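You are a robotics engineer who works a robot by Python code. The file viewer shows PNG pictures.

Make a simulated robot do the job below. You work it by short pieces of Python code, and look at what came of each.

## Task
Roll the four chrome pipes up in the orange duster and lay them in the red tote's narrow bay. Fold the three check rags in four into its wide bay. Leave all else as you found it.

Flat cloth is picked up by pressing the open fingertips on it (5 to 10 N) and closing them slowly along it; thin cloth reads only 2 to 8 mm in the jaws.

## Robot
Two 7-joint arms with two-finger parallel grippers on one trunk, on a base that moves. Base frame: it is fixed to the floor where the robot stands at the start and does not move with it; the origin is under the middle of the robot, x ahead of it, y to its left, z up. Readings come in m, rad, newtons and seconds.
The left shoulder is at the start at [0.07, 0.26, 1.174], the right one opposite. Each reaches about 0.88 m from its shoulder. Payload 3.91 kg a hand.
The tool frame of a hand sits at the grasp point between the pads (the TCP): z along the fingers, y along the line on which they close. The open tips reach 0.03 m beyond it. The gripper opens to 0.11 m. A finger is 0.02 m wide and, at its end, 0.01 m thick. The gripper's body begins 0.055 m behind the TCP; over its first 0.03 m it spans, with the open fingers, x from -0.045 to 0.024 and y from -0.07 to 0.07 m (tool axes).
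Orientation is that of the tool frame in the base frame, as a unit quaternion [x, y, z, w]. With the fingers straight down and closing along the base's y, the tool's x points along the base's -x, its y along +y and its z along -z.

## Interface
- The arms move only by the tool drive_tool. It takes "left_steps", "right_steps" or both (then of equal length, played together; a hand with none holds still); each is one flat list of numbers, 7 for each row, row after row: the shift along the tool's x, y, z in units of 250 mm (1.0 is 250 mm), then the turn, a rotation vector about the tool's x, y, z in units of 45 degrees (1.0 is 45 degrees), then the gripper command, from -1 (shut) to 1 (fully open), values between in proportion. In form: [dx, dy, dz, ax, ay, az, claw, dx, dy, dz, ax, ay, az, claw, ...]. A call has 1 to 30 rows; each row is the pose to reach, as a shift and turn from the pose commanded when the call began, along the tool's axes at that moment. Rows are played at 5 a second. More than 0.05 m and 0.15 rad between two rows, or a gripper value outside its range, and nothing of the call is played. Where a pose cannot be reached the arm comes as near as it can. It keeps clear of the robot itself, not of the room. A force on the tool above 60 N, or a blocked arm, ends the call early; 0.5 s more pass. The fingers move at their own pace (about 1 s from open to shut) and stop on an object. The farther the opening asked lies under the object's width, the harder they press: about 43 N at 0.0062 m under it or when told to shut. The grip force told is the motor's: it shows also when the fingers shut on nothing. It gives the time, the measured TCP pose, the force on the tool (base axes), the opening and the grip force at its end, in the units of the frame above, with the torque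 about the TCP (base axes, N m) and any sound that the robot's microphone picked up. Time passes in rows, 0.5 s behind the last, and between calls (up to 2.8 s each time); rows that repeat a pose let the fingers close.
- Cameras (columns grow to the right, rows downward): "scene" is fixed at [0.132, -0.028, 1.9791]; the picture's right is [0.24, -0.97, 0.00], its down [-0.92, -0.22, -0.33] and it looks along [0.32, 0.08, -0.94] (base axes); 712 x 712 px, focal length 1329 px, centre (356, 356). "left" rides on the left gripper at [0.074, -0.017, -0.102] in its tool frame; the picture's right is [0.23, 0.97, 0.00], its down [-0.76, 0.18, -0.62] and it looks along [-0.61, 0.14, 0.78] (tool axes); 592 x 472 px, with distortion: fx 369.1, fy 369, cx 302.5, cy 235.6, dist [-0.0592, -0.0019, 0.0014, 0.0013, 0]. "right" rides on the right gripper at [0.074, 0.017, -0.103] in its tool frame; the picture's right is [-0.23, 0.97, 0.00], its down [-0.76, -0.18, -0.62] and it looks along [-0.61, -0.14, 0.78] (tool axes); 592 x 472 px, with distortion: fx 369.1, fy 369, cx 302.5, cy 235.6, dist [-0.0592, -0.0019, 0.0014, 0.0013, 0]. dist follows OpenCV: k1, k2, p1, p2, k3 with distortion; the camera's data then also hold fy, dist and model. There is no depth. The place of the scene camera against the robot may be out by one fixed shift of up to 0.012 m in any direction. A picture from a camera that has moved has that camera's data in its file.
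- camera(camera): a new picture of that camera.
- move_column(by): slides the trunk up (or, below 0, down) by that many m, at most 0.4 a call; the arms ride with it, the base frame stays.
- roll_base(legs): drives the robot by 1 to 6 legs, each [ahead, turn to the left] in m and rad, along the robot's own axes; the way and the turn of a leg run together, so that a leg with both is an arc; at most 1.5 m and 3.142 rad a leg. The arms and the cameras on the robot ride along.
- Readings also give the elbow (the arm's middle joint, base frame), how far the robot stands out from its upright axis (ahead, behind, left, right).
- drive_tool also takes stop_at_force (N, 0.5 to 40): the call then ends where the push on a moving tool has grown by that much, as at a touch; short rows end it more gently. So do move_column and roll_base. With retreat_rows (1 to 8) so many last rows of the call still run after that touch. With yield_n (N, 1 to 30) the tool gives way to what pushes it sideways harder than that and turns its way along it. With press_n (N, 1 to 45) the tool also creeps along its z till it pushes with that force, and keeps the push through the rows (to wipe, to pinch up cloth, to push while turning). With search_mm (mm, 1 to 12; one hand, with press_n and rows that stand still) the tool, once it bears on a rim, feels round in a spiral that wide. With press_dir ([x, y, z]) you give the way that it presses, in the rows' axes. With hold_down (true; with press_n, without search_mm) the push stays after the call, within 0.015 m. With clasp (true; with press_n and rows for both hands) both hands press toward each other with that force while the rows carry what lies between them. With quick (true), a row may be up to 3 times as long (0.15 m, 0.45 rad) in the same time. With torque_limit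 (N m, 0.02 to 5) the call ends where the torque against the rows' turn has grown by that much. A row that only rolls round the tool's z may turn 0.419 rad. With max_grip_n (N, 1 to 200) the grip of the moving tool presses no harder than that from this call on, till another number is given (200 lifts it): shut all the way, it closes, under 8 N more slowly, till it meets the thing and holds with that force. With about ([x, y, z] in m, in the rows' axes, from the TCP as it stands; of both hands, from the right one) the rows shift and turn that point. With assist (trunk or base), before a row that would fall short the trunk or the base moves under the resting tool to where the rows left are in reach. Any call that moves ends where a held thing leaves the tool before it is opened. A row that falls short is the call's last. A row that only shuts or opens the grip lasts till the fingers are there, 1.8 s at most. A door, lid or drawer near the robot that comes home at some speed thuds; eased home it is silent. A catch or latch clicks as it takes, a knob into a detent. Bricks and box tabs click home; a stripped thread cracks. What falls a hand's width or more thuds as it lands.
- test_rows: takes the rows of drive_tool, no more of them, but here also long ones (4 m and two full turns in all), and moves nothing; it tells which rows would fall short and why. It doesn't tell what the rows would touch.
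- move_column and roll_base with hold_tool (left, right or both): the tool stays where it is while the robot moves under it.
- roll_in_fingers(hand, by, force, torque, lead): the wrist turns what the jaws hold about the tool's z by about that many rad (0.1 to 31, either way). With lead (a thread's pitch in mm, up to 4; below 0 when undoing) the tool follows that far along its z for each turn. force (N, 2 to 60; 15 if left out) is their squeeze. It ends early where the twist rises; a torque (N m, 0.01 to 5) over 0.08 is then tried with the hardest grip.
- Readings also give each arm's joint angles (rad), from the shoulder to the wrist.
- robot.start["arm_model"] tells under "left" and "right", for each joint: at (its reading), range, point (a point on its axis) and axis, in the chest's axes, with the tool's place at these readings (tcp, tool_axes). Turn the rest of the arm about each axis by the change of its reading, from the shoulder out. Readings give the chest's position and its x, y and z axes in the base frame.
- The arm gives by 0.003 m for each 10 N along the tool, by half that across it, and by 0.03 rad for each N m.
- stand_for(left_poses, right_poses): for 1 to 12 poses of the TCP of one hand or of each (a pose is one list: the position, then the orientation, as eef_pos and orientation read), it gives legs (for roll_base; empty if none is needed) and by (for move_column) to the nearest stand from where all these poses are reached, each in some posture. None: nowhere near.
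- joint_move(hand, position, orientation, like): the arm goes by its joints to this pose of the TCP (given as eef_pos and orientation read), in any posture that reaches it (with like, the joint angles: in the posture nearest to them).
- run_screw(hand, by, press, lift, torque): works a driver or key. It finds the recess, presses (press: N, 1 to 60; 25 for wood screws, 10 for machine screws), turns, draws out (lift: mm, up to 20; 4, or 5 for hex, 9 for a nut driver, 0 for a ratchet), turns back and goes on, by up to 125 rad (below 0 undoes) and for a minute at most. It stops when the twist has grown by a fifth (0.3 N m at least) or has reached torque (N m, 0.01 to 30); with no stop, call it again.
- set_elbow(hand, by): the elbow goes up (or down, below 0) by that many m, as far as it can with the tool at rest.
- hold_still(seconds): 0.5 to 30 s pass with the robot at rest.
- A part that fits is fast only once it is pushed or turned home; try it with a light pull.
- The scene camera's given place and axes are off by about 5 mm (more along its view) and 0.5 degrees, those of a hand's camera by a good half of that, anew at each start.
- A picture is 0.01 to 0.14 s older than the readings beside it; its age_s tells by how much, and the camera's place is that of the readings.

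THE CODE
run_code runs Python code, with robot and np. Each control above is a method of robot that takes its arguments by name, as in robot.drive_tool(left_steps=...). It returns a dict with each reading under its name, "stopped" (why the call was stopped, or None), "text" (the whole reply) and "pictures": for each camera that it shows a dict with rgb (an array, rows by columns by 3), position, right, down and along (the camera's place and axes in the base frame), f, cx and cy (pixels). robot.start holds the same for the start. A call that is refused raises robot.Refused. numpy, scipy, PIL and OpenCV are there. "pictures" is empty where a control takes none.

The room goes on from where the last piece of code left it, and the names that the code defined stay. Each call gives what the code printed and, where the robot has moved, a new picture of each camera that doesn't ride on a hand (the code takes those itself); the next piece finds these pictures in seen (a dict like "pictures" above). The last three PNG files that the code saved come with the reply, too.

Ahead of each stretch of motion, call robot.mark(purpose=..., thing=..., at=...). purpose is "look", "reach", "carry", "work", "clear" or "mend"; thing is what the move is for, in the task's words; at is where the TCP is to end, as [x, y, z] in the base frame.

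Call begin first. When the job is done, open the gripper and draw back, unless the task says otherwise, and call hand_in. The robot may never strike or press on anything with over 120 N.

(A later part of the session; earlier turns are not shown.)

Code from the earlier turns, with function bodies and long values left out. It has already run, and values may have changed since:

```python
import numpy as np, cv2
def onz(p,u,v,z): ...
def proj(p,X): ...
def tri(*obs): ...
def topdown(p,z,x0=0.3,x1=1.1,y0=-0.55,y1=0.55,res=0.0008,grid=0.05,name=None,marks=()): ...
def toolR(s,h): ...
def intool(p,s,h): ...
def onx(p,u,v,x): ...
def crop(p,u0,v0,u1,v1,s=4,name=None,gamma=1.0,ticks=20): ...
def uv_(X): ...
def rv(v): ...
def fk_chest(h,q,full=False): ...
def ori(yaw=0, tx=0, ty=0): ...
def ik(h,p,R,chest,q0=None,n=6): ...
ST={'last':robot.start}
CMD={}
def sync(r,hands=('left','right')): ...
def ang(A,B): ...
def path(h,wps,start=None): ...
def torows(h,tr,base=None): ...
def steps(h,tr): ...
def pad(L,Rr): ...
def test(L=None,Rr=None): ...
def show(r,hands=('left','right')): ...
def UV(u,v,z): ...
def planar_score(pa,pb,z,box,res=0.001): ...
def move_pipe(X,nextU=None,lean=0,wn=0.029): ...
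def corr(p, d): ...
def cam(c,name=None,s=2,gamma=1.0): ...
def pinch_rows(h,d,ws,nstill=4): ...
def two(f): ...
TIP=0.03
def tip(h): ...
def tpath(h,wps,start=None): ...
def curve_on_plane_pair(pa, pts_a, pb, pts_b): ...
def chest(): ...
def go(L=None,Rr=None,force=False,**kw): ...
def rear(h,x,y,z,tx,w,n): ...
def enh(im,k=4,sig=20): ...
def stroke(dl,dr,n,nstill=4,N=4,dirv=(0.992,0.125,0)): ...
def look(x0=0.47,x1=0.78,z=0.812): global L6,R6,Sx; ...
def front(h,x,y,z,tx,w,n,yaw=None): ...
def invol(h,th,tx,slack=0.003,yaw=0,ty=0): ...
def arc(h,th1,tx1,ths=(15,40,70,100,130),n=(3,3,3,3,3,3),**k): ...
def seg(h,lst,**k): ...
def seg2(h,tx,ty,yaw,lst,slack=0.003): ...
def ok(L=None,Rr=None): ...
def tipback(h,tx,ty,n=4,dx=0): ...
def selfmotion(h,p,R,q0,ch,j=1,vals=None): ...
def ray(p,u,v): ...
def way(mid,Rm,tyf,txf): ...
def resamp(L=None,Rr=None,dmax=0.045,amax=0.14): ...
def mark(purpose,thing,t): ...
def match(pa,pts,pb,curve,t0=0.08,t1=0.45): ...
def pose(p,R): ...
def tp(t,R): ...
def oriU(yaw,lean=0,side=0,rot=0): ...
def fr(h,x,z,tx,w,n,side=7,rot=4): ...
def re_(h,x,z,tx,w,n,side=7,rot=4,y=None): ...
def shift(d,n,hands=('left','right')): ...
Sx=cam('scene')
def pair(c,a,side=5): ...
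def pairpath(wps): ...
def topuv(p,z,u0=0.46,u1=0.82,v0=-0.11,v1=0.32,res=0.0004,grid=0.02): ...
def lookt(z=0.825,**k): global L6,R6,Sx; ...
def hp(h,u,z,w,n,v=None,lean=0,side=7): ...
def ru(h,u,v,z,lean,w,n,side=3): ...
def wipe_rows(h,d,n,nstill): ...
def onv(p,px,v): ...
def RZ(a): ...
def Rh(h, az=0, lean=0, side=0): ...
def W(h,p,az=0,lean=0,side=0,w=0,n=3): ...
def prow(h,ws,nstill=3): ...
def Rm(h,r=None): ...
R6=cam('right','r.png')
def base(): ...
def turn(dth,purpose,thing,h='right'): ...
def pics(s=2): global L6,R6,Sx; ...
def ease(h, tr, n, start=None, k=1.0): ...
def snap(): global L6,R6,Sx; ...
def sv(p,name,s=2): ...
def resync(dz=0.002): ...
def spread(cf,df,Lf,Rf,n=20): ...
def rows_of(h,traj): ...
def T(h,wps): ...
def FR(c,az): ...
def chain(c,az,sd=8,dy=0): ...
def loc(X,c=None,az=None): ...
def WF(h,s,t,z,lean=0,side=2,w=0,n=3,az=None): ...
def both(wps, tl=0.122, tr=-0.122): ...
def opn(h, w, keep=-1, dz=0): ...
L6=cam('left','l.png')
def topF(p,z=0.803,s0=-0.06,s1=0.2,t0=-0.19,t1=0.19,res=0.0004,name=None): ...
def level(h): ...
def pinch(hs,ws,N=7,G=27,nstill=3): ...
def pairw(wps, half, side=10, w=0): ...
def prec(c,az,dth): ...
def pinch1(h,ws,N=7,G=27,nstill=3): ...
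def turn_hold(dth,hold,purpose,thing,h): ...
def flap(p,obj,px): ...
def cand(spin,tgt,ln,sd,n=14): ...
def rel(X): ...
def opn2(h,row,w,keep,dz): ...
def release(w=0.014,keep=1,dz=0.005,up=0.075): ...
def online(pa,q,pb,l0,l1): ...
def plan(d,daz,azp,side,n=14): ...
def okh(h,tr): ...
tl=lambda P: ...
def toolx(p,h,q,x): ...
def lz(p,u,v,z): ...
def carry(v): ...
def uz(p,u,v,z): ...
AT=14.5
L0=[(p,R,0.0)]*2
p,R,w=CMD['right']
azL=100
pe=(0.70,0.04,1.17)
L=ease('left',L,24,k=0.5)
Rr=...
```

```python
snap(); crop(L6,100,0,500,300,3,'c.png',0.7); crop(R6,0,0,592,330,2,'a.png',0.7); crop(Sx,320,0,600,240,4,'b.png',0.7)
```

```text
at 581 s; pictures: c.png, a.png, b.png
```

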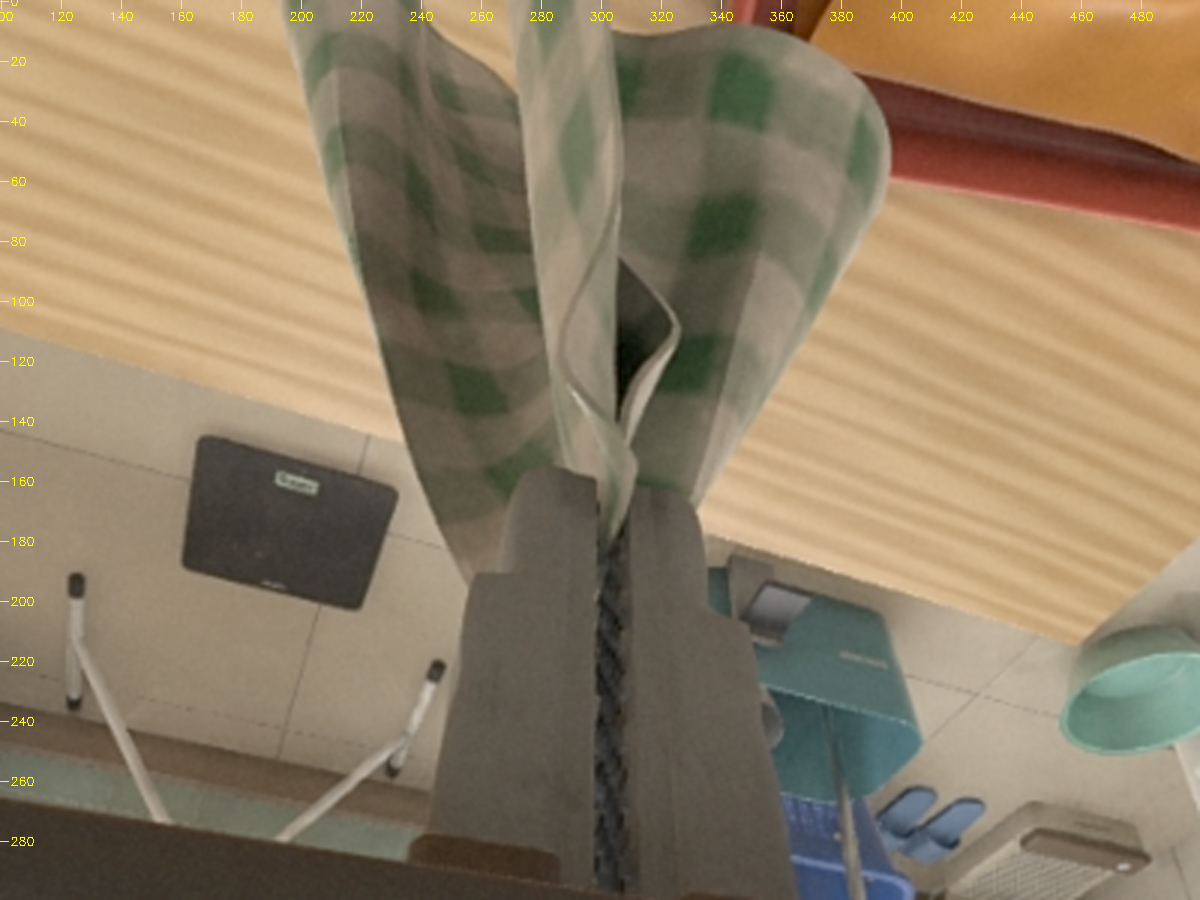

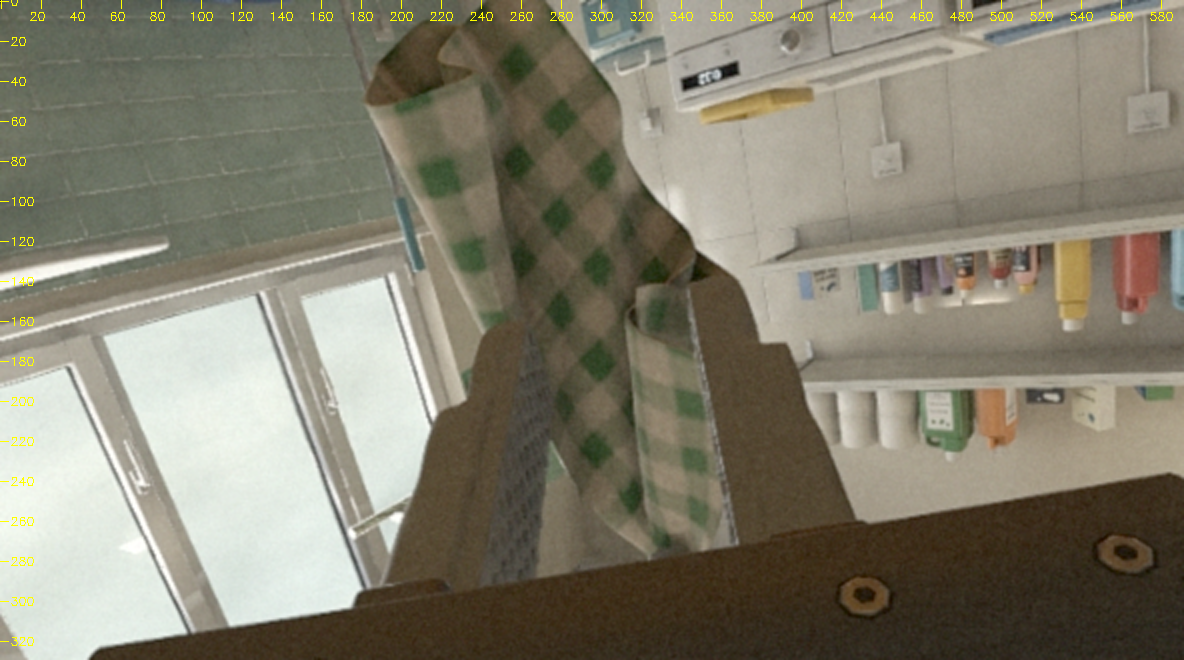

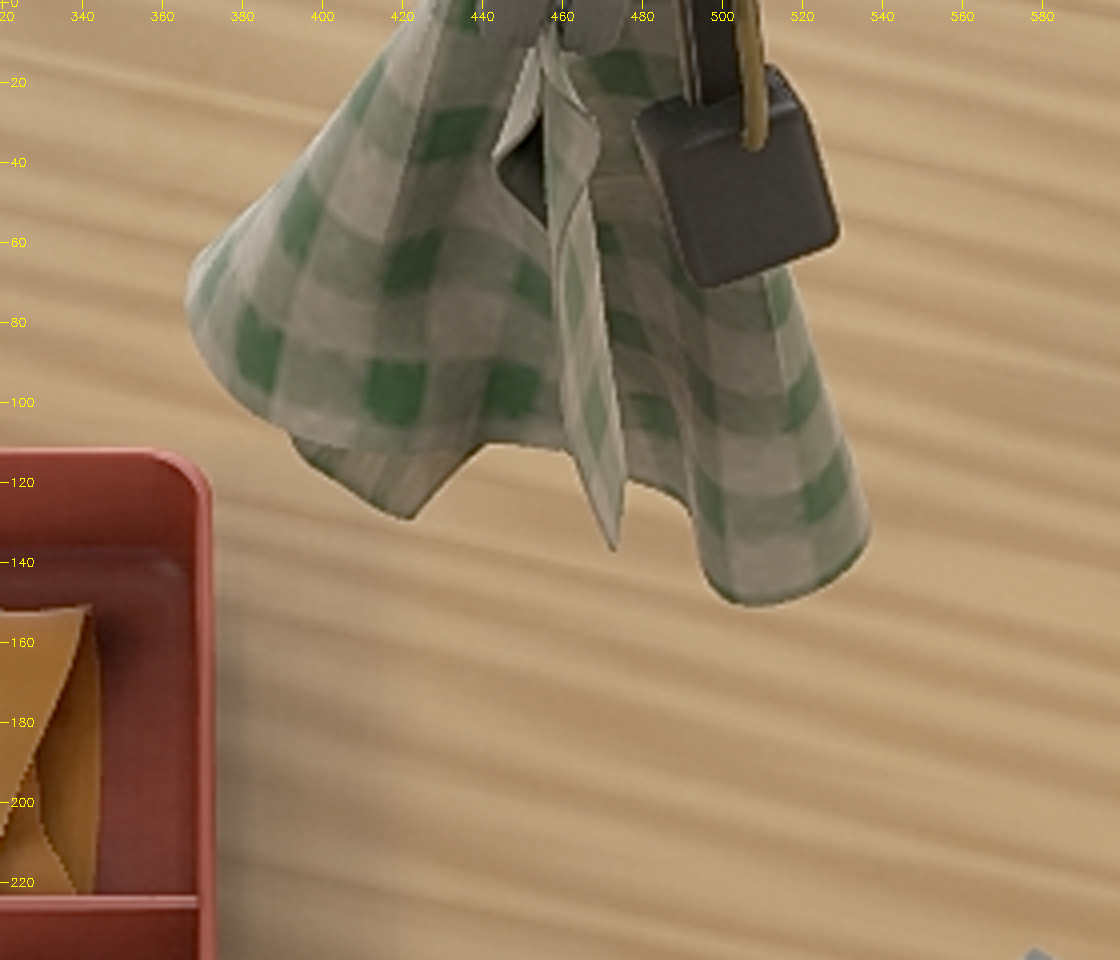

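```python
snap(); crop(R6,270,90,400,290,6,'a.png',0.6); crop(Sx,420,0,510,150,8,'b.png',0.7); crop(L6,250,0,350,200,6,'c.png',0.7)
for a in (((R6,318,141),(Sx,473,137)),((R6,313,155),(Sx,473,137)),((R6,345,140),(Sx,473,137))):
    print(tri(*a))
print(tip('left'))
```

```text
(array([0.662, 0.004, 1.034]), [0.003, 0.003])
(array([0.662, 0.001, 1.041]), [0.0072, 0.0072])
(array([0.651, 0.007, 1.04 ]), [0.0047, 0.0047])
[0.7  0.04 1.17]
at 581 s; pictures: a.png, b.png, c.png
```

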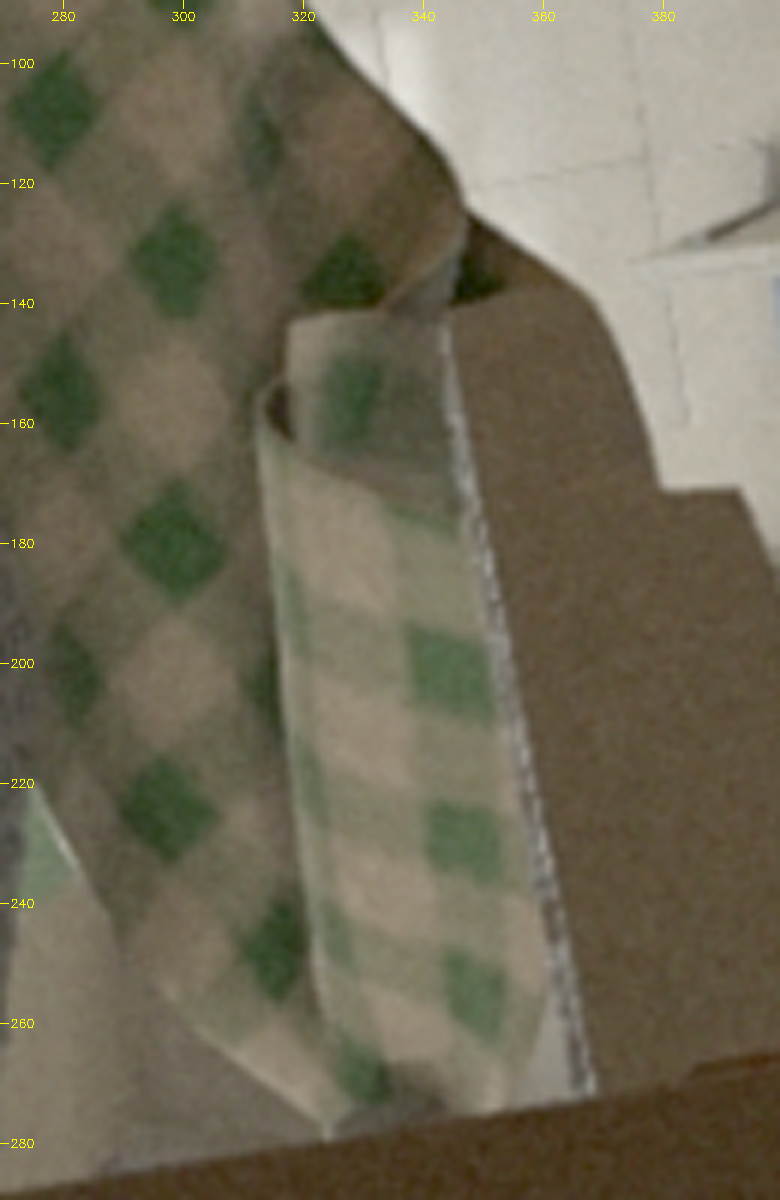

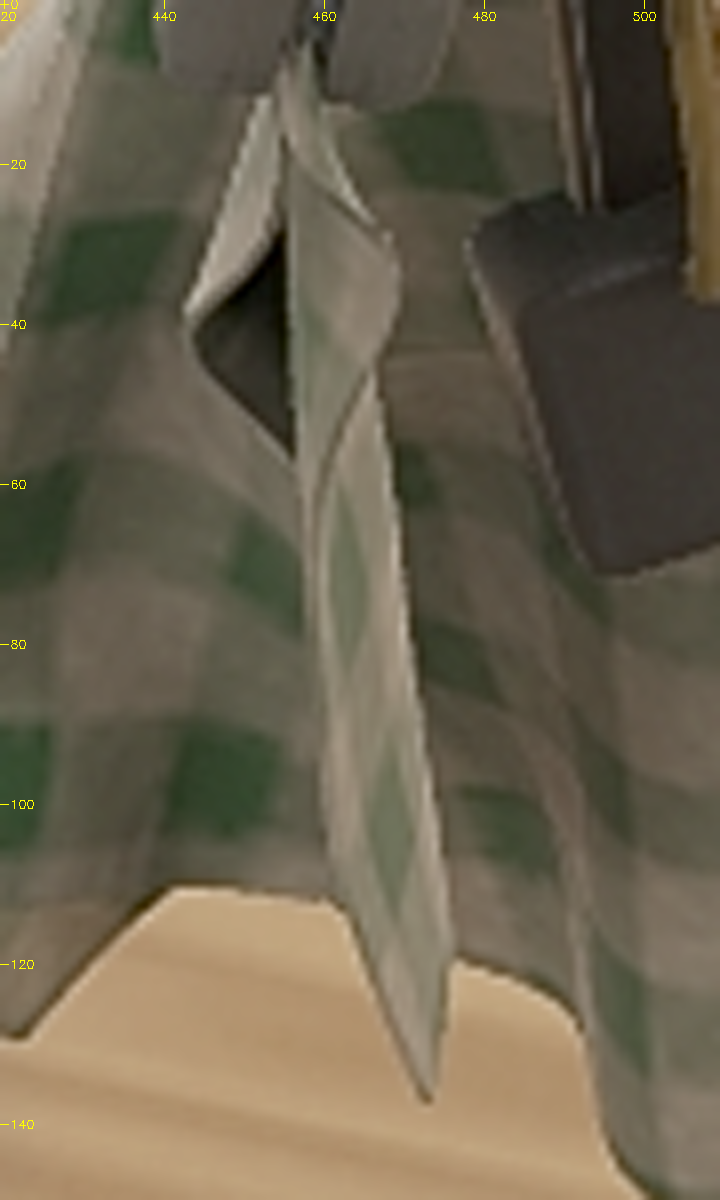

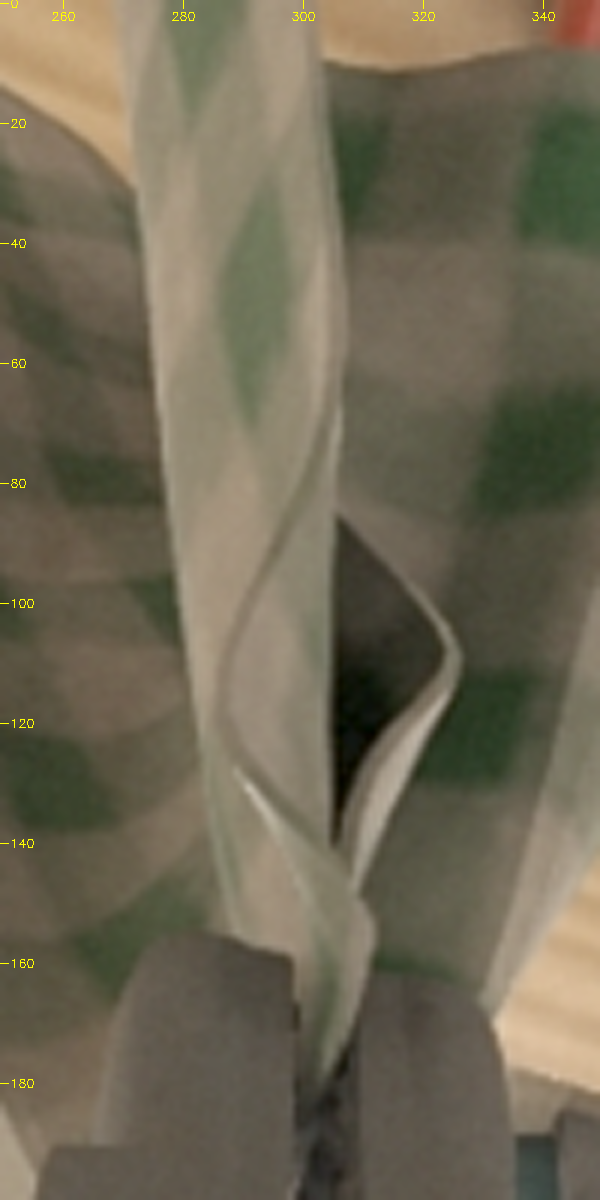

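```python
Rr_=Rm('right'); pr=np.array(ST['last']['right_eef_pos']); 
crop(Sx,560,190,680,290,6,'a.png',0.7)
for s in (-1,1):
    P2=pr+Rr_@[-0.008,s*0.0153,0.03]; print(s,proj(Sx,np.array([P2])).round(1))
Rl=Rm('left'); pl=np.array(ST['last']['left_eef_pos']); print('left tip',proj(Sx,np.array([pl+Rl@[0.01,0,0.03]])).round(1))
for dv in (0,10):
    print(dv,'t2',online(Sx,(472,137-dv),R6,(320,165),(346,176)),'fold',tri((R6,313,158),(Sx,475,118-dv)),'H',tri((R6,318,143),(Sx,468,114-dv)))
```

```text
-1 [[602.9 199.2]]
1 [[577.2 225. ]]
left tip [[453.4   0.1]]
0 t2 (array([0.641, 0.005, 1.066]), array([[357., 181.]])) fold (array([0.672, 0.005, 1.046]), [0.0022, 0.0022]) H (array([0.675, 0.014, 1.039]), [0.0016, 0.0016])
10 t2 (array([0.652, 0.007, 1.062]), array([[343., 175.]])) fold (array([0.677, 0.009, 1.048]), [0.0005, 0.0005]) H (array([0.68 , 0.017, 1.041]), [0.0043, 0.0043])
at 581 s; pictures: a.png
```

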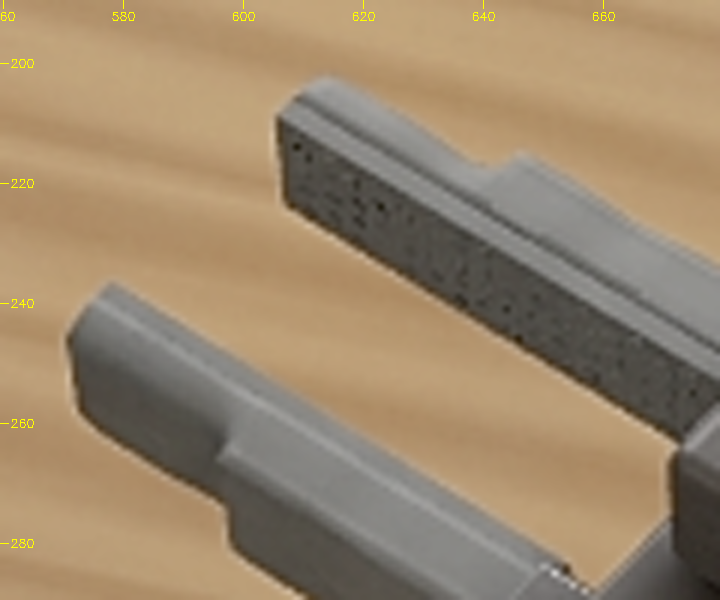

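```python
resync(); t2=np.array([0.648,0.008,1.064]); pL,RL,_=CMD['left']
def plan2(d,azp,side,ln,n=11):
    d=np.array(d,float); t0=tip('left'); L=tpath('left',[(t0+d,RL,0.0,n)]); c=t0+d+(t2-t0)
    R=Rh('right',azp-90,ln,side); g=c+R@[-0.011,0,0.021]; pre=g-0.056*R[:,2]
    return L,tpath('right',[(pre,R,0.028,n),(g,R,0.028,3)]),c
for d in ((0,0,0),(0.02,0.02,-0.03),(0.03,0.03,-0.05),(0.04,0.04,-0.06)):
    for azp,side in ((14,64),(20,64)):
        L,tr,c=plan2(d,azp,side,10); print(d,azp,side,'| L',okh('left',L),'| R',okh('right',tr),steps('right',tr))
```

```text
(0, 0, 0) 14 64 | L OK | R row 4, 5, 6, 7, 8, 9, 10, 11, 12, 13, 14 (row 4: joint 4 at its end (1 is at the shoulder); short by 0.014 m and 0.087 rad; another posture of the arm (np.float64(0.0252), np.float64(0.105))
(0, 0, 0) 20 64 | L OK | R row 4, 5, 6, 7, 8, 9, 10, 11, 12, 13, 14 (row 4: joint 4 at its end (1 is at the shoulder); short by 0.007 m and 0.052 rad; another posture of the arm (np.float64(0.025), np.float64(0.093))
(0.02, 0.02, -0.03) 14 64 | L OK | R OK (np.float64(0.0245), np.float64(0.105))
(0.02, 0.02, -0.03) 20 64 | L OK | R OK (np.float64(0.0244), np.float64(0.093))
(0.03, 0.03, -0.05) 14 64 | L OK | R OK (np.float64(0.0242), np.float64(0.105))
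(0.03, 0.03, -0.05) 20 64 | L OK | R OK (np.float64(0.0241), np.float64(0.093))
(0.04, 0.04, -0.06) 14 64 | L OK | R OK (np.float64(0.0238), np.float64(0.105))
(0.04, 0.04, -0.06) 20 64 | L OK | R OK (np.float64(0.0237), np.float64(0.093))
at 581 s; pictures: scene
```

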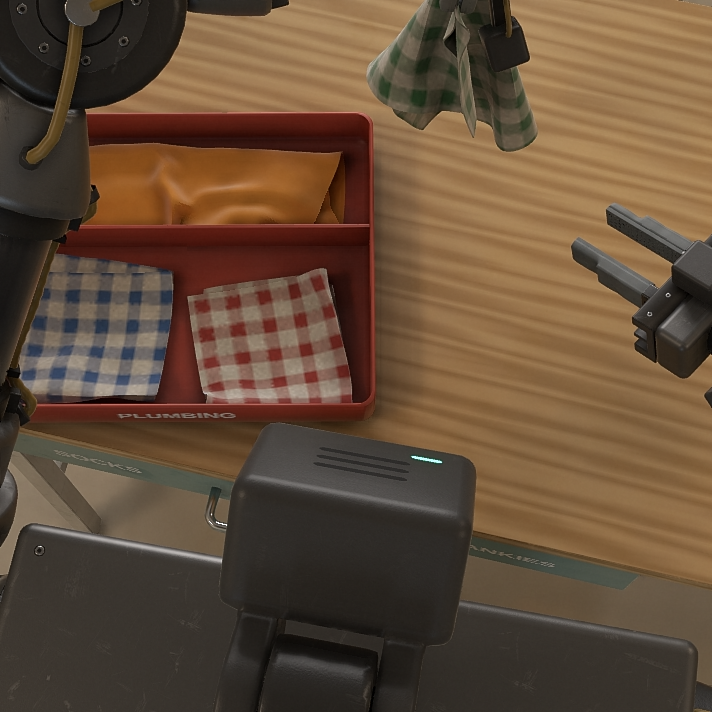

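```python
L,tr,c=plan2((0.02,0.02,-0.03),15,64,10)
Lr=ease('left',L,9,k=0.9); Lr+=[Lr[-1]]*2; Rr=ease('right',tr[:11],11,k=0.3)
mark('reach','green check rag (first corner)',Rr)
r=go(Lr,Rr)
```

```text
t 584.1 stopped: None | ["left joints allow a turn about the tool's z of: [6.283, 0.0]", "right joints allow a turn about the tool's z of: [1.92, -0.873]"]
  left [0.714 0.056 1.167] err [-0.     0.    -0.002] 0.0 F [-0.6, 0.4, -0.7] w 0.0025 26.7 q [2.211, -0.106, -2.028, 1.251, -1.302, 0.518, 2.981]
  right [0.614 0.021 1.07 ] err [-0.001  0.    -0.002] 0.003 F [-0.3, 0.2, 0.0] w 0.0275 0.1 q [1.674, 0.07, -2.175, 2.265, 1.012, -1.981, 1.052]
at 584 s; pictures: scene
```

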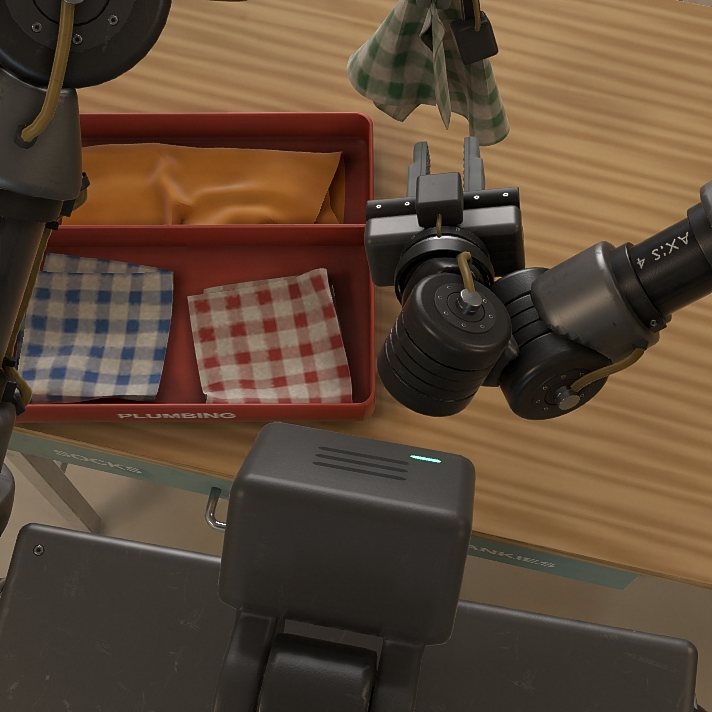

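```python
snap(); crop(R6,170,0,450,260,4,'a.png',0.7); crop(Sx,350,0,550,200,5,'b.png',0.7)
print(proj(R6,np.array([c])),proj(Sx,np.array([c]))+[2,11])
```

```text
[[295.195 125.897]] [[449.293 132.904]]
at 586 s; pictures: a.png, b.png
```

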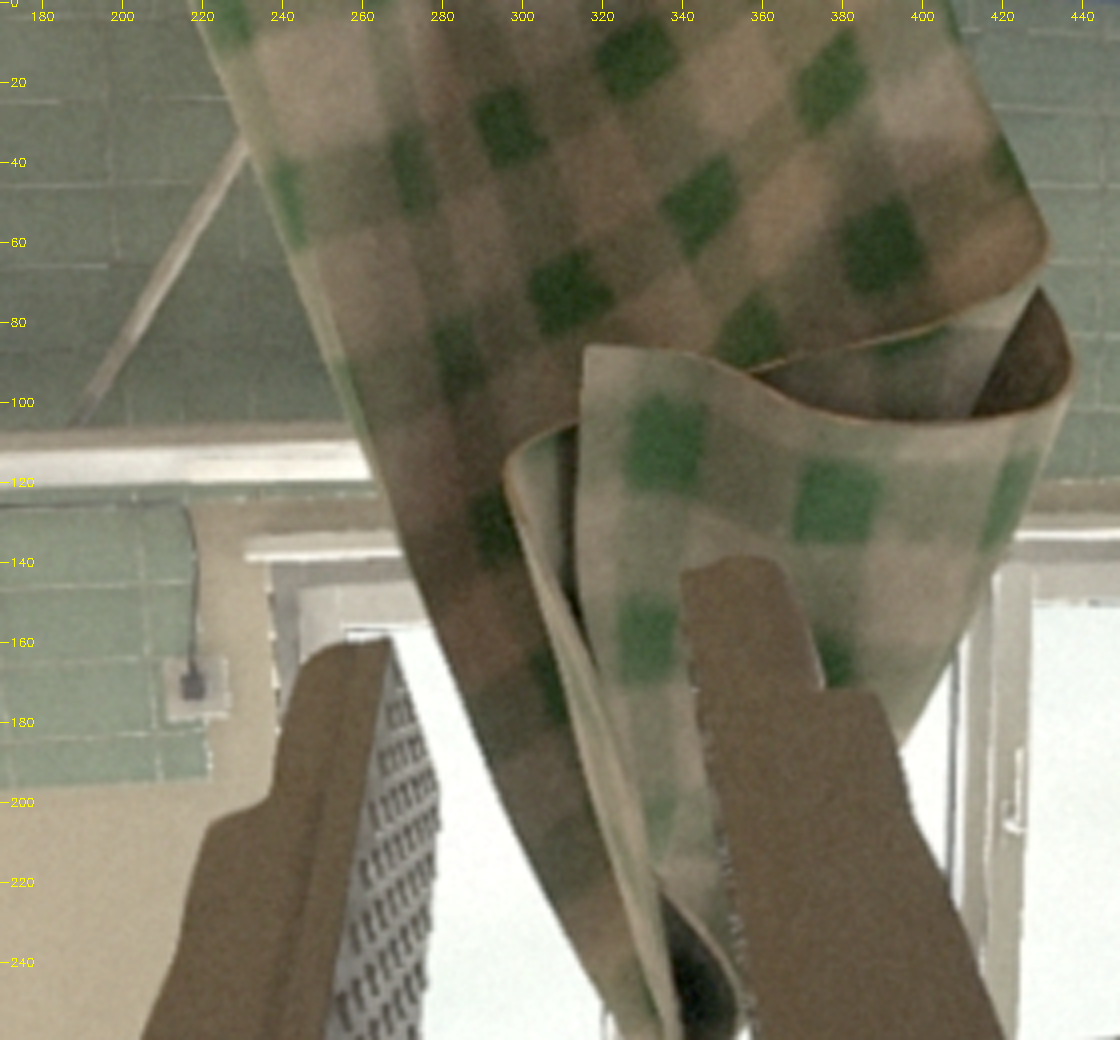

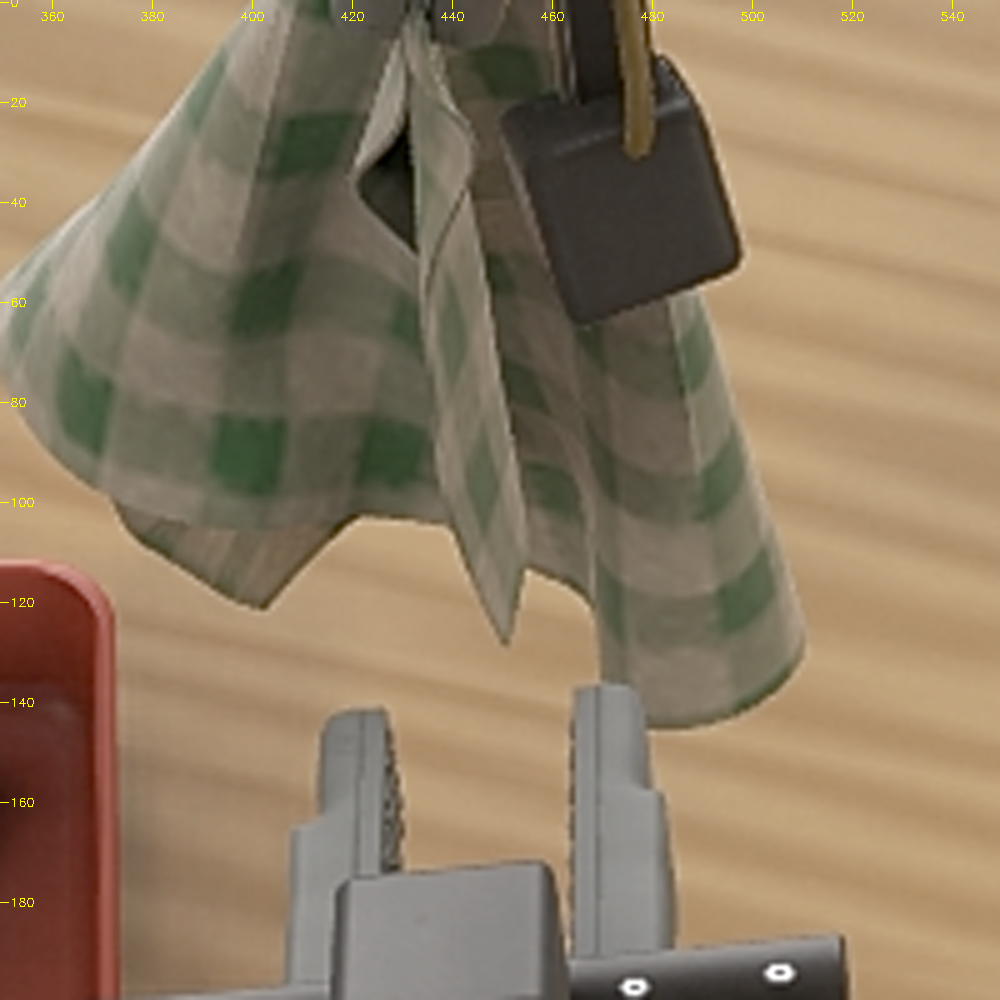

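```python
Rr_=Rm('right'); pr=np.array(ST['last']['right_eef_pos'])
crop(R6,280,90,340,170,12,'a.png',0.6)
for q in ((297,118),(300,126),(303,135)):
    X,e=tri((R6,*q),(Sx,448.5,117)); print(q,X,e,tl(X))
X,e=tri((R6,296,115),(Sx,452.5,100)); print('fold',X,e,tl(X))
X,e=tri((R6,316,86),(Sx,446,95)); print('H',X,e,tl(X))
for s in (-1,1): print(proj(Sx,np.array([pr+Rr_@[-0.008,s*0.0138,0.03]])).round(1))
```

```text
(297, 118) [0.675 0.029 1.03 ] [0.0009, 0.0009] [ 0.01  -0.001  0.073]
(300, 126) [0.672 0.029 1.034] [0.0015, 0.0015] [ 0.007 -0.     0.069]
(303, 135) [0.67  0.03  1.038] [0.002, 0.002] [ 0.004 -0.     0.065]
fold [0.693 0.03  1.027] [0.0018, 0.0018] [ 0.006 -0.003  0.09 ]
H [0.705 0.041 1.011] [0.005, 0.005] [0.013 0.006 0.109]
[[461.3 127.6]]
[[426.  131.2]]
at 586 s; pictures: a.png
```

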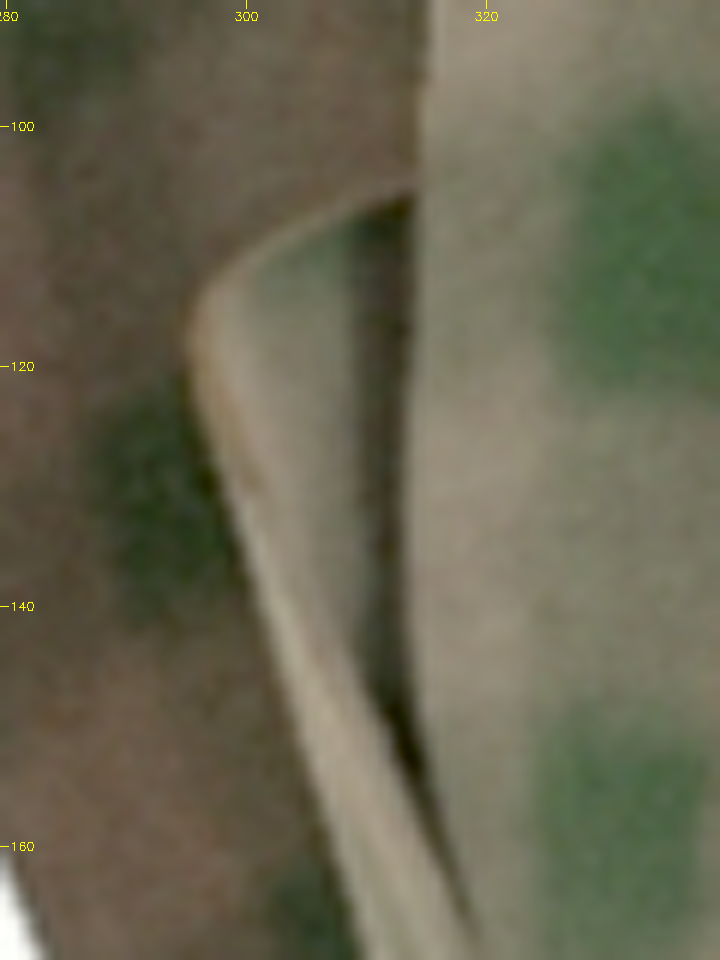

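```python
p,R,w=CMD['right']; g=p+R@np.array([-0.0055,-0.0005,0.056])
tr=ease('right',[(g,R,w)],5,k=0.6)
mark('reach','green check rag (first corner)',tr)
r=go(None,tr+[(g,R,0.018),(g,R,0.008),(g,R,0.0),(g,R,0.0)],max_grip_n=27)
snap(); crop(R6,170,0,450,260,4,'a.png',0.7); crop(Sx,350,0,550,200,5,'b.png',0.7); crop(L6,170,0,390,240,4,'c.png',0.7)
```

```text
t 588.9 stopped: None | ["right joints allow a turn about the tool's z of: [2.269, -0.698]"]
  right [0.666 0.031 1.05 ] err [-0.001  0.    -0.002] 0.003 F [-0.2, 0.2, 0.0] w 0.002 26.0 q [1.52, 0.122, -2.072, 2.073, 1.133, -1.836, 0.756]
at 589 s; pictures: scene, a.png, b.png, c.png
```

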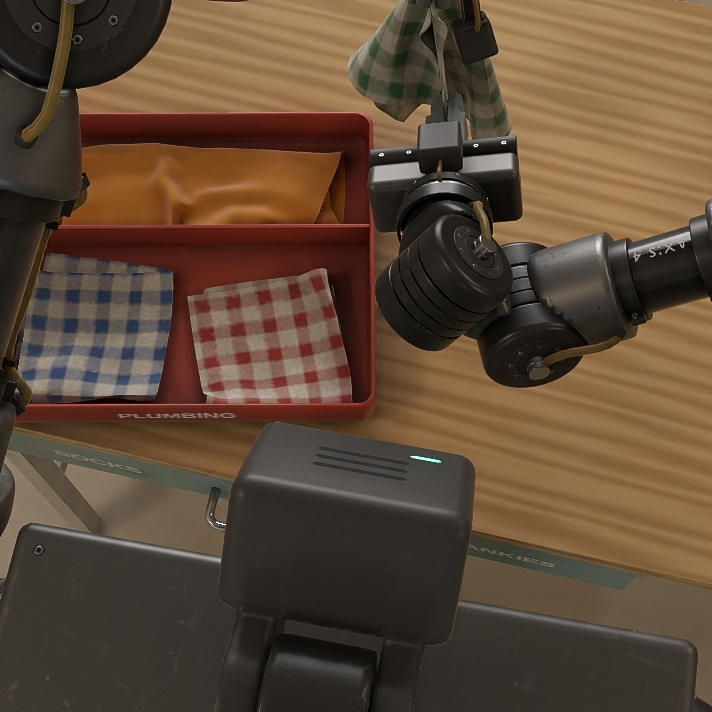

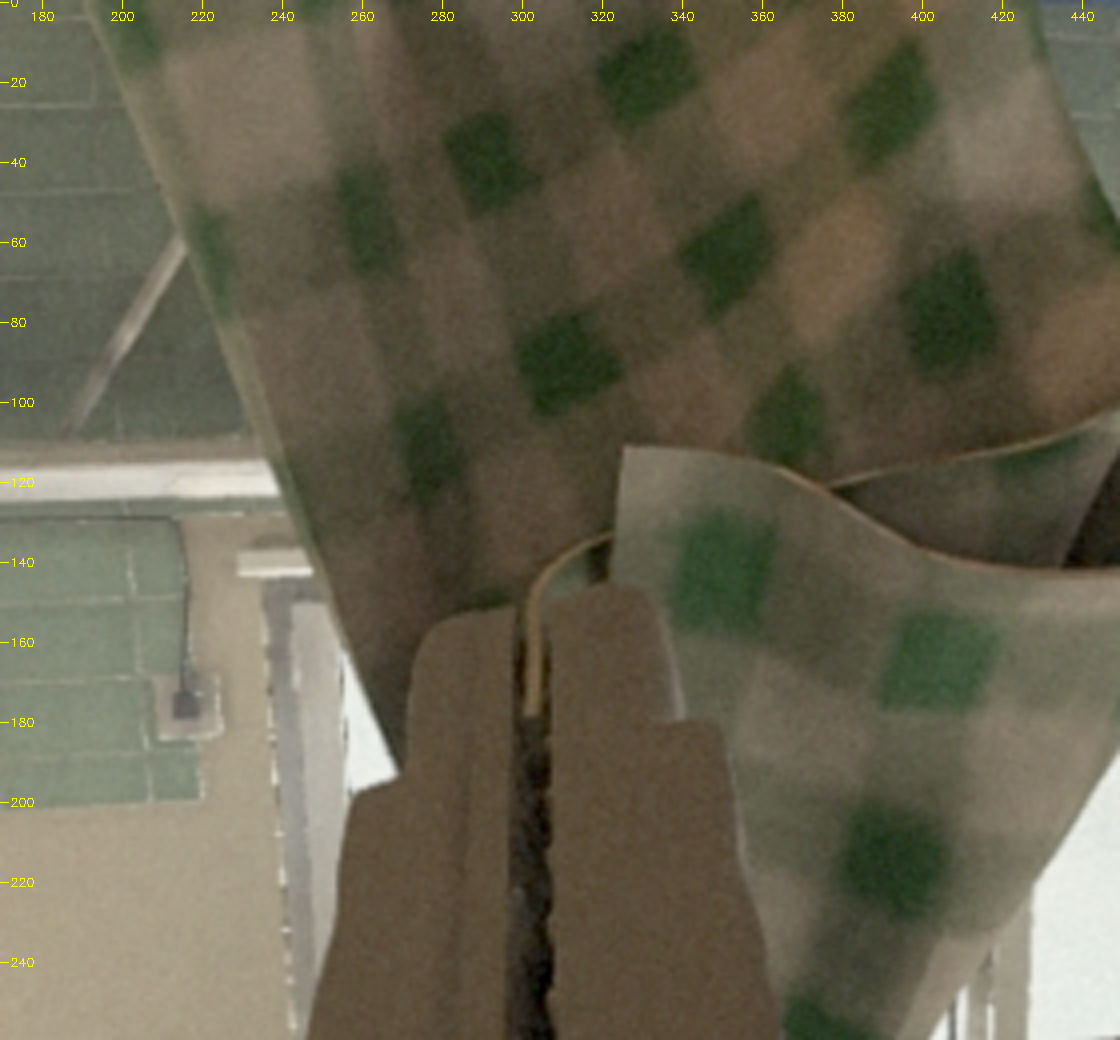

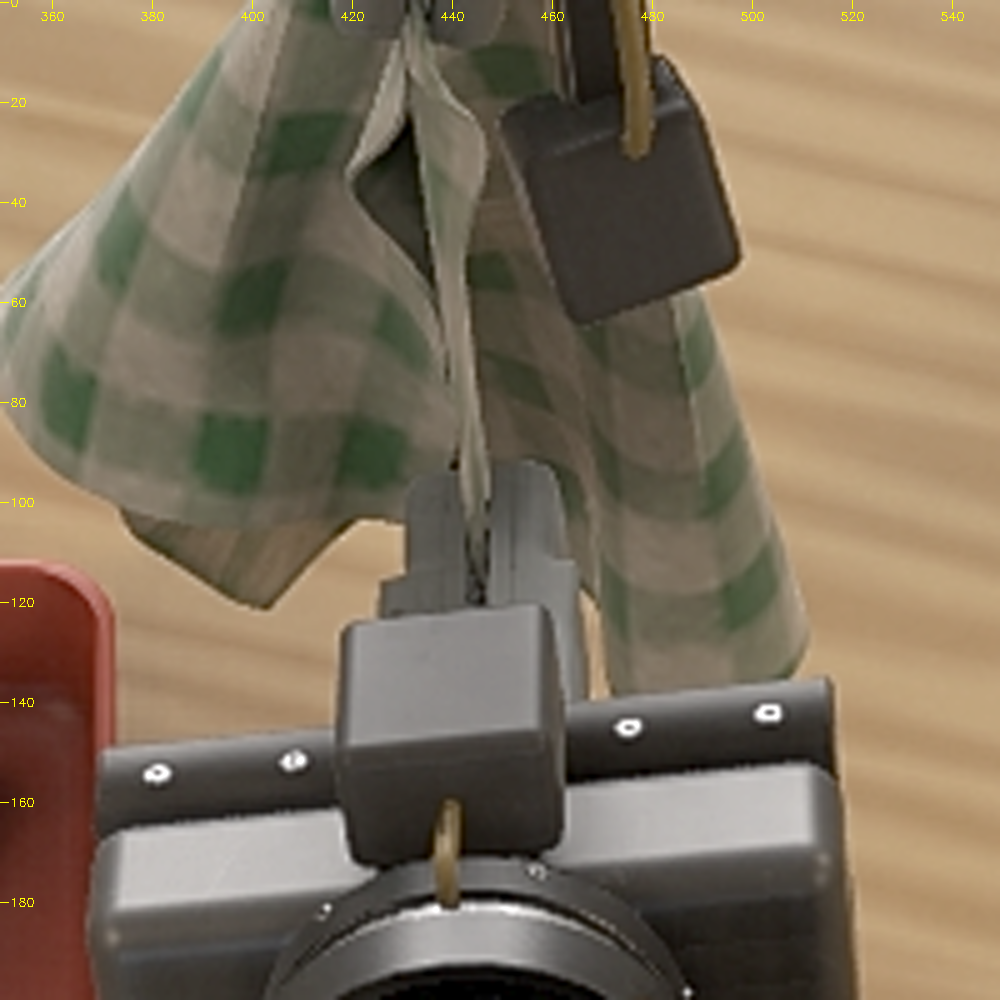

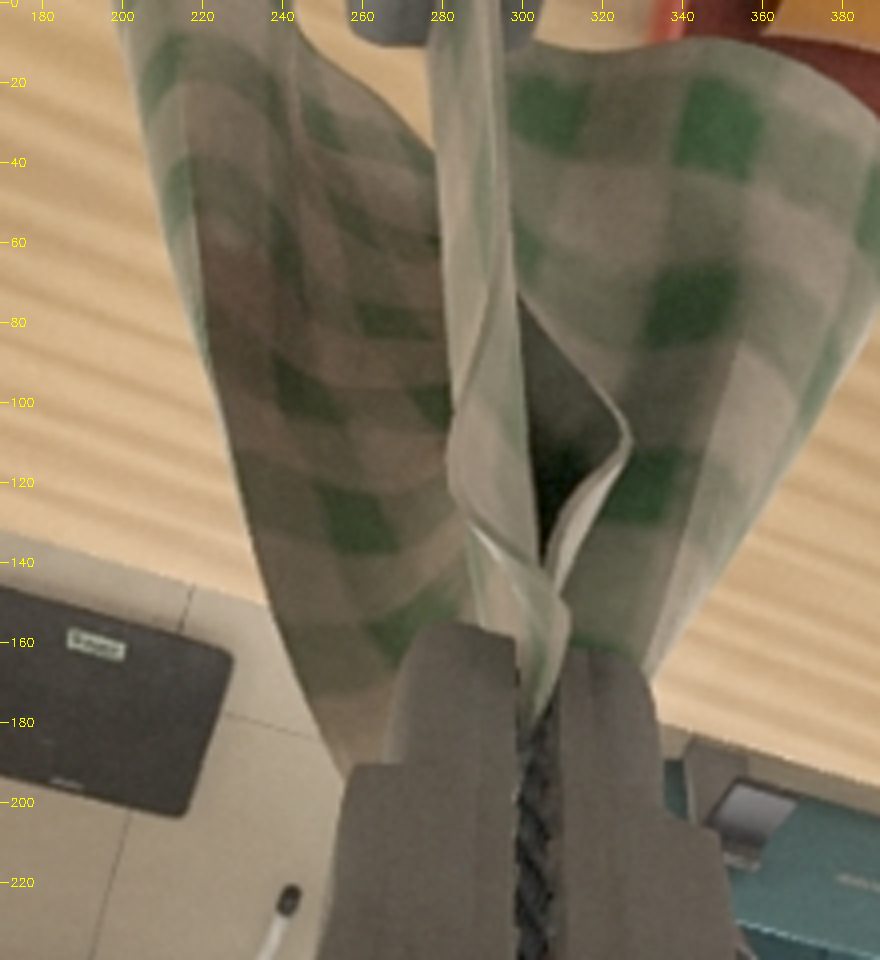

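```python
tl0,tr0=tip('left'),tip('right'); print(tl0,tr0,np.linalg.norm(tl0-tr0))
def seg():
    dR=np.array([-0.02,-0.10,0.12]); 
    L=tpath('left',[W('left',tr0+dR+[0.022,0.045,0.09],70,3,20,0,9)])
    Rr=tpath('right',[W('right',tr0+dR,-60,6,56,0,9)])
    return L,Rr
L,Rr=seg(); print(steps('left',L),steps('right',Rr),ok(L,Rr)[1][:400])
pl,Rl,_=L[-1]; pr_,Rr0,_=Rr[-1]; tL=pl+TIP*Rl[:,2]
L2=[(pl,Rl,0.016),(pl,Rl,0.032)]+tpath('left',[(tL+[-0.01,0.05,0.03],Rh('left',58,2,26),0.034,4),W('left',(0.64,0.12,1.15),25,0,50,0.032,7),W('left',(0.62,0.10,1.0),0,0,72,0.03,7)],start=(pl,Rl,0.032))
R2=[Rr[-1]]*3+tpath('right',[W('right',(0.65,-0.10,1.18),-45,3,30,0,6),W('right',(0.62,-0.12,1.19),-16,0,-12,0,11)],start=Rr[-1])
print(len(L2),len(R2),ok(L+L2,Rr+R2)[1][:500],steps('left',L+L2),steps('right',Rr+R2))
```

```text
[0.721 0.059 1.14 ] [0.693 0.035 1.04 ] 0.106725189012521
(np.float64(0.0194), np.float64(0.078)) (np.float64(0.0236), np.float64(0.041)) right hand would fall short: row 7, 8, 9 (row 7: the arm would meet the robot's body; short by 0.02 m and 0.035 rad; another posture of the arm reaches the last pose; with assist the robot looks for a place from which the rows are in reach)
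20 20 right hand would fall short: row 7, 8, 9, 10, 11, 12, 13, 14, 15, 16, 17, 18, 19, 20, 21, 22, 23, 24, 25, 26, 27, 28, 29 (row 7: the arm would meet the robot's body; short by 0.02 m and 0.035 rad; another posture of the arm reaches the last pose; with assist the robot looks for a place from which the rows are in reach) (np.float64(0.0311), np.float64(0.112)) (np.float64(0.0236), np.float64(0.098))
at 589 s; pictures: scene
```

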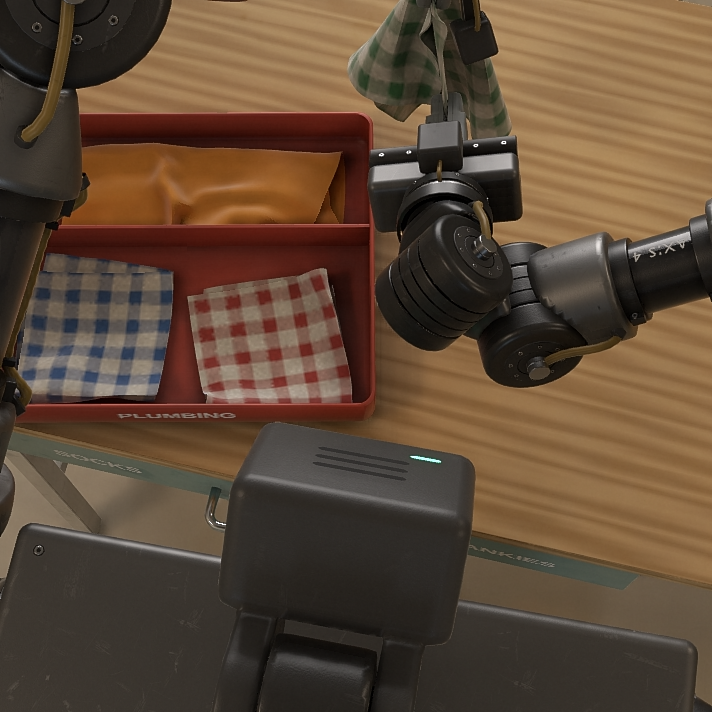

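```python
def hand_over(dR,azR,sdR,azL,sdL,off):
    dR=np.array(dR)
    L=tpath('left',[W('left',tr0+dR+off,azL,3,sdL,0,9)]); Rr=tpath('right',[W('right',tr0+dR,azR,4,sdR,0,9)])
    pl,Rl,_=L[-1]; tL=pl+TIP*Rl[:,2]
    L2=[(pl,Rl,0.016),(pl,Rl,0.032)]+tpath('left',[(tL+[-0.01,0.05,0.025],Rh('left',azL-12,2,sdL+6),0.034,4),W('left',(0.65,0.12,1.15),22,0,52,0.032,7),W('left',(0.63,0.10,1.01),0,0,72,0.03,7)],start=(pl,Rl,0.032))
    R2=[Rr[-1]]*3+tpath('right',[W('right',(0.66,-0.10,1.18),(azR-16)/2,2,sdR*0.55,0,6),W('right',(0.63,-0.12,1.19),-16,0,-10,0,11)],start=Rr[-1])
    return L,Rr,L2,R2
for a in (((0,-0.09,0.11),-40,56,65,22,(0.01,0.05,0.085)),((0.01,-0.08,0.11),-30,52,60,24,(0.0,0.06,0.08)),((0.02,-0.07,0.10),-45,56,70,20,(0.01,0.05,0.09))):
    L,Rr,L2,R2=hand_over(*a); print(a,steps('left',L+L2),steps('right',Rr+R2),ok(L+L2,Rr+R2)[1][:350])
```

```text
((0, -0.09, 0.11), -40, 56, 65, 22, (0.01, 0.05, 0.085)) (np.float64(0.0265), np.float64(0.108)) (np.float64(0.0222), np.float64(0.093)) right hand would fall short: row 5, 6, 7, 8, 9, 10, 11, 12, 13, 14, 15, 16, 17, 18, 19, 20, 21, 22, 23, 24, 25, 26, 27, 28, 29 (row 5: the arm would meet the robot's body; short by 0.021 m and 0.087 rad; another posture of the arm reaches the last pose; with assist the robot looks for a place from which the rows are in reach)
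((0.01, -0.08, 0.11), -30, 52, 60, 24, (0.0, 0.06, 0.08)) (np.float64(0.0265), np.float64(0.105)) (np.float64(0.0218), np.float64(0.114)) right hand would fall short: row 4, 5, 6, 7, 8, 9, 10, 11, 12, 13, 14, 15, 16, 17, 18, 19, 20, 21, 22, 23, 24, 25, 26, 27, 28, 29 (row 4: the arm would meet the robot's body; short by 0.012 m and 0.07 rad; another posture of the arm reaches the last pose; with assist the robot looks for a place from which the rows are in reach)
((0.02, -0.07, 0.1), -45, 56, 70, 20, (0.01, 0.05, 0.09)) (np.float64(0.0265), np.float64(0.125)) (np.float64(0.0195), np.float64(0.096)) right hand would fall short: row 5, 6, 7, 8, 9, 10, 11, 12, 13, 14, 15, 16, 17, 18, 19, 20, 21, 22, 23, 24, 25, 26, 27, 28, 29 (row 5: the arm would meet the robot's body; short by 0.013 m and 0.052 rad; another posture of the arm reaches the last pose; with assist the robot looks for a place from which the rows are in reach)
at 589 s; pictures: scene
```

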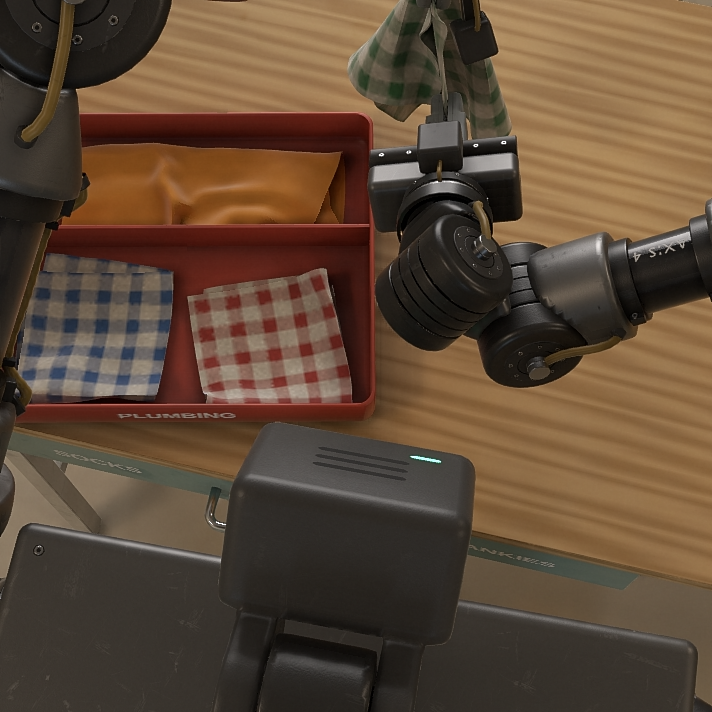

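```python
r=ST['last']; print(r['right_elbow'],r['left_elbow'],r['chest position'])
pR,RR,_=CMD['right']; pL,RL,_=CMD['left']
for d,az,ln,sd in (((0,-0.09,0.11),-75,10,64),((0,-0.09,0.0),-75,10,64),((0,0,0.11),-75,10,64),((0,-0.09,0.0),-40,4,56),((0,-0.12,0.05),-40,4,70),((0,-0.12,0.10),-40,10,75),((0,-0.12,0.10),-50,-5,70)):
    Rr=tpath('right',[W('right',tr0+d,az,ln,sd,0,9)]); L=tpath('left',[W('left',tl0+d,80,3,16,0,9)])
    print(d,az,ln,sd,'| alone',okh('right',Rr)[:110],'| both',ok(L,Rr)[1][:130])
```

```text
[0.586, -0.255, 1.186] [0.485, 0.211, 1.433] [0.1215, -0.0061, 1.2201]
(0, -0.09, 0.11) -75 10 64 | alone OK | both left hand would fall short: row 7, 8, 9 (row 7: the arm would meet the robot's body; short by 0.017 m and 0.035 rad; the last pose
(0, -0.09, 0.0) -75 10 64 | alone OK | both every row is in reach
(0, 0, 0.11) -75 10 64 | alone OK | both every row is in reach
(0, -0.09, 0.0) -40 4 56 | alone row 8 (row 8: the arm would meet the robot's body; short by 0.004 m and 0.017 rad; another posture of the arm  | both right hand would fall short: row 8 (row 8: the arm would meet the robot's body; short by 0.004 m and 0.017 rad; another posture of
(0, -0.12, 0.05) -40 4 70 | alone row 8, 9 (row 8: joint 6 at its end (1 is at the shoulder); short by 0.005 m and 0.017 rad; another posture of | both left hand would fall short: row 7, 8, 9 (row 7: the arm would meet the robot's body; short by 0.013 m and 0.035 rad; the last pose
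(0, -0.12, 0.1) -40 10 75 | alone row 8, 9 (row 8: joint 5, 6 at its end (1 is at the shoulder); short by 0.005 m and 0.017 rad; another posture | both left hand would fall short: row 6, 7, 8, 9 (row 6: the arm would meet the robot's body; short by 0.02 m and 0.052 rad; the last po
(0, -0.12, 0.1) -50 -5 70 | alone row 7, 8, 9 (row 7: the arm would meet the robot's body; short by 0.018 m and 0.052 rad; another posture of th | both left hand would fall short: row 6, 7, 8, 9 (row 6: the arm would meet the robot's body; short by 0.02 m and 0.052 rad; the last po
at 589 s; pictures: scene
```

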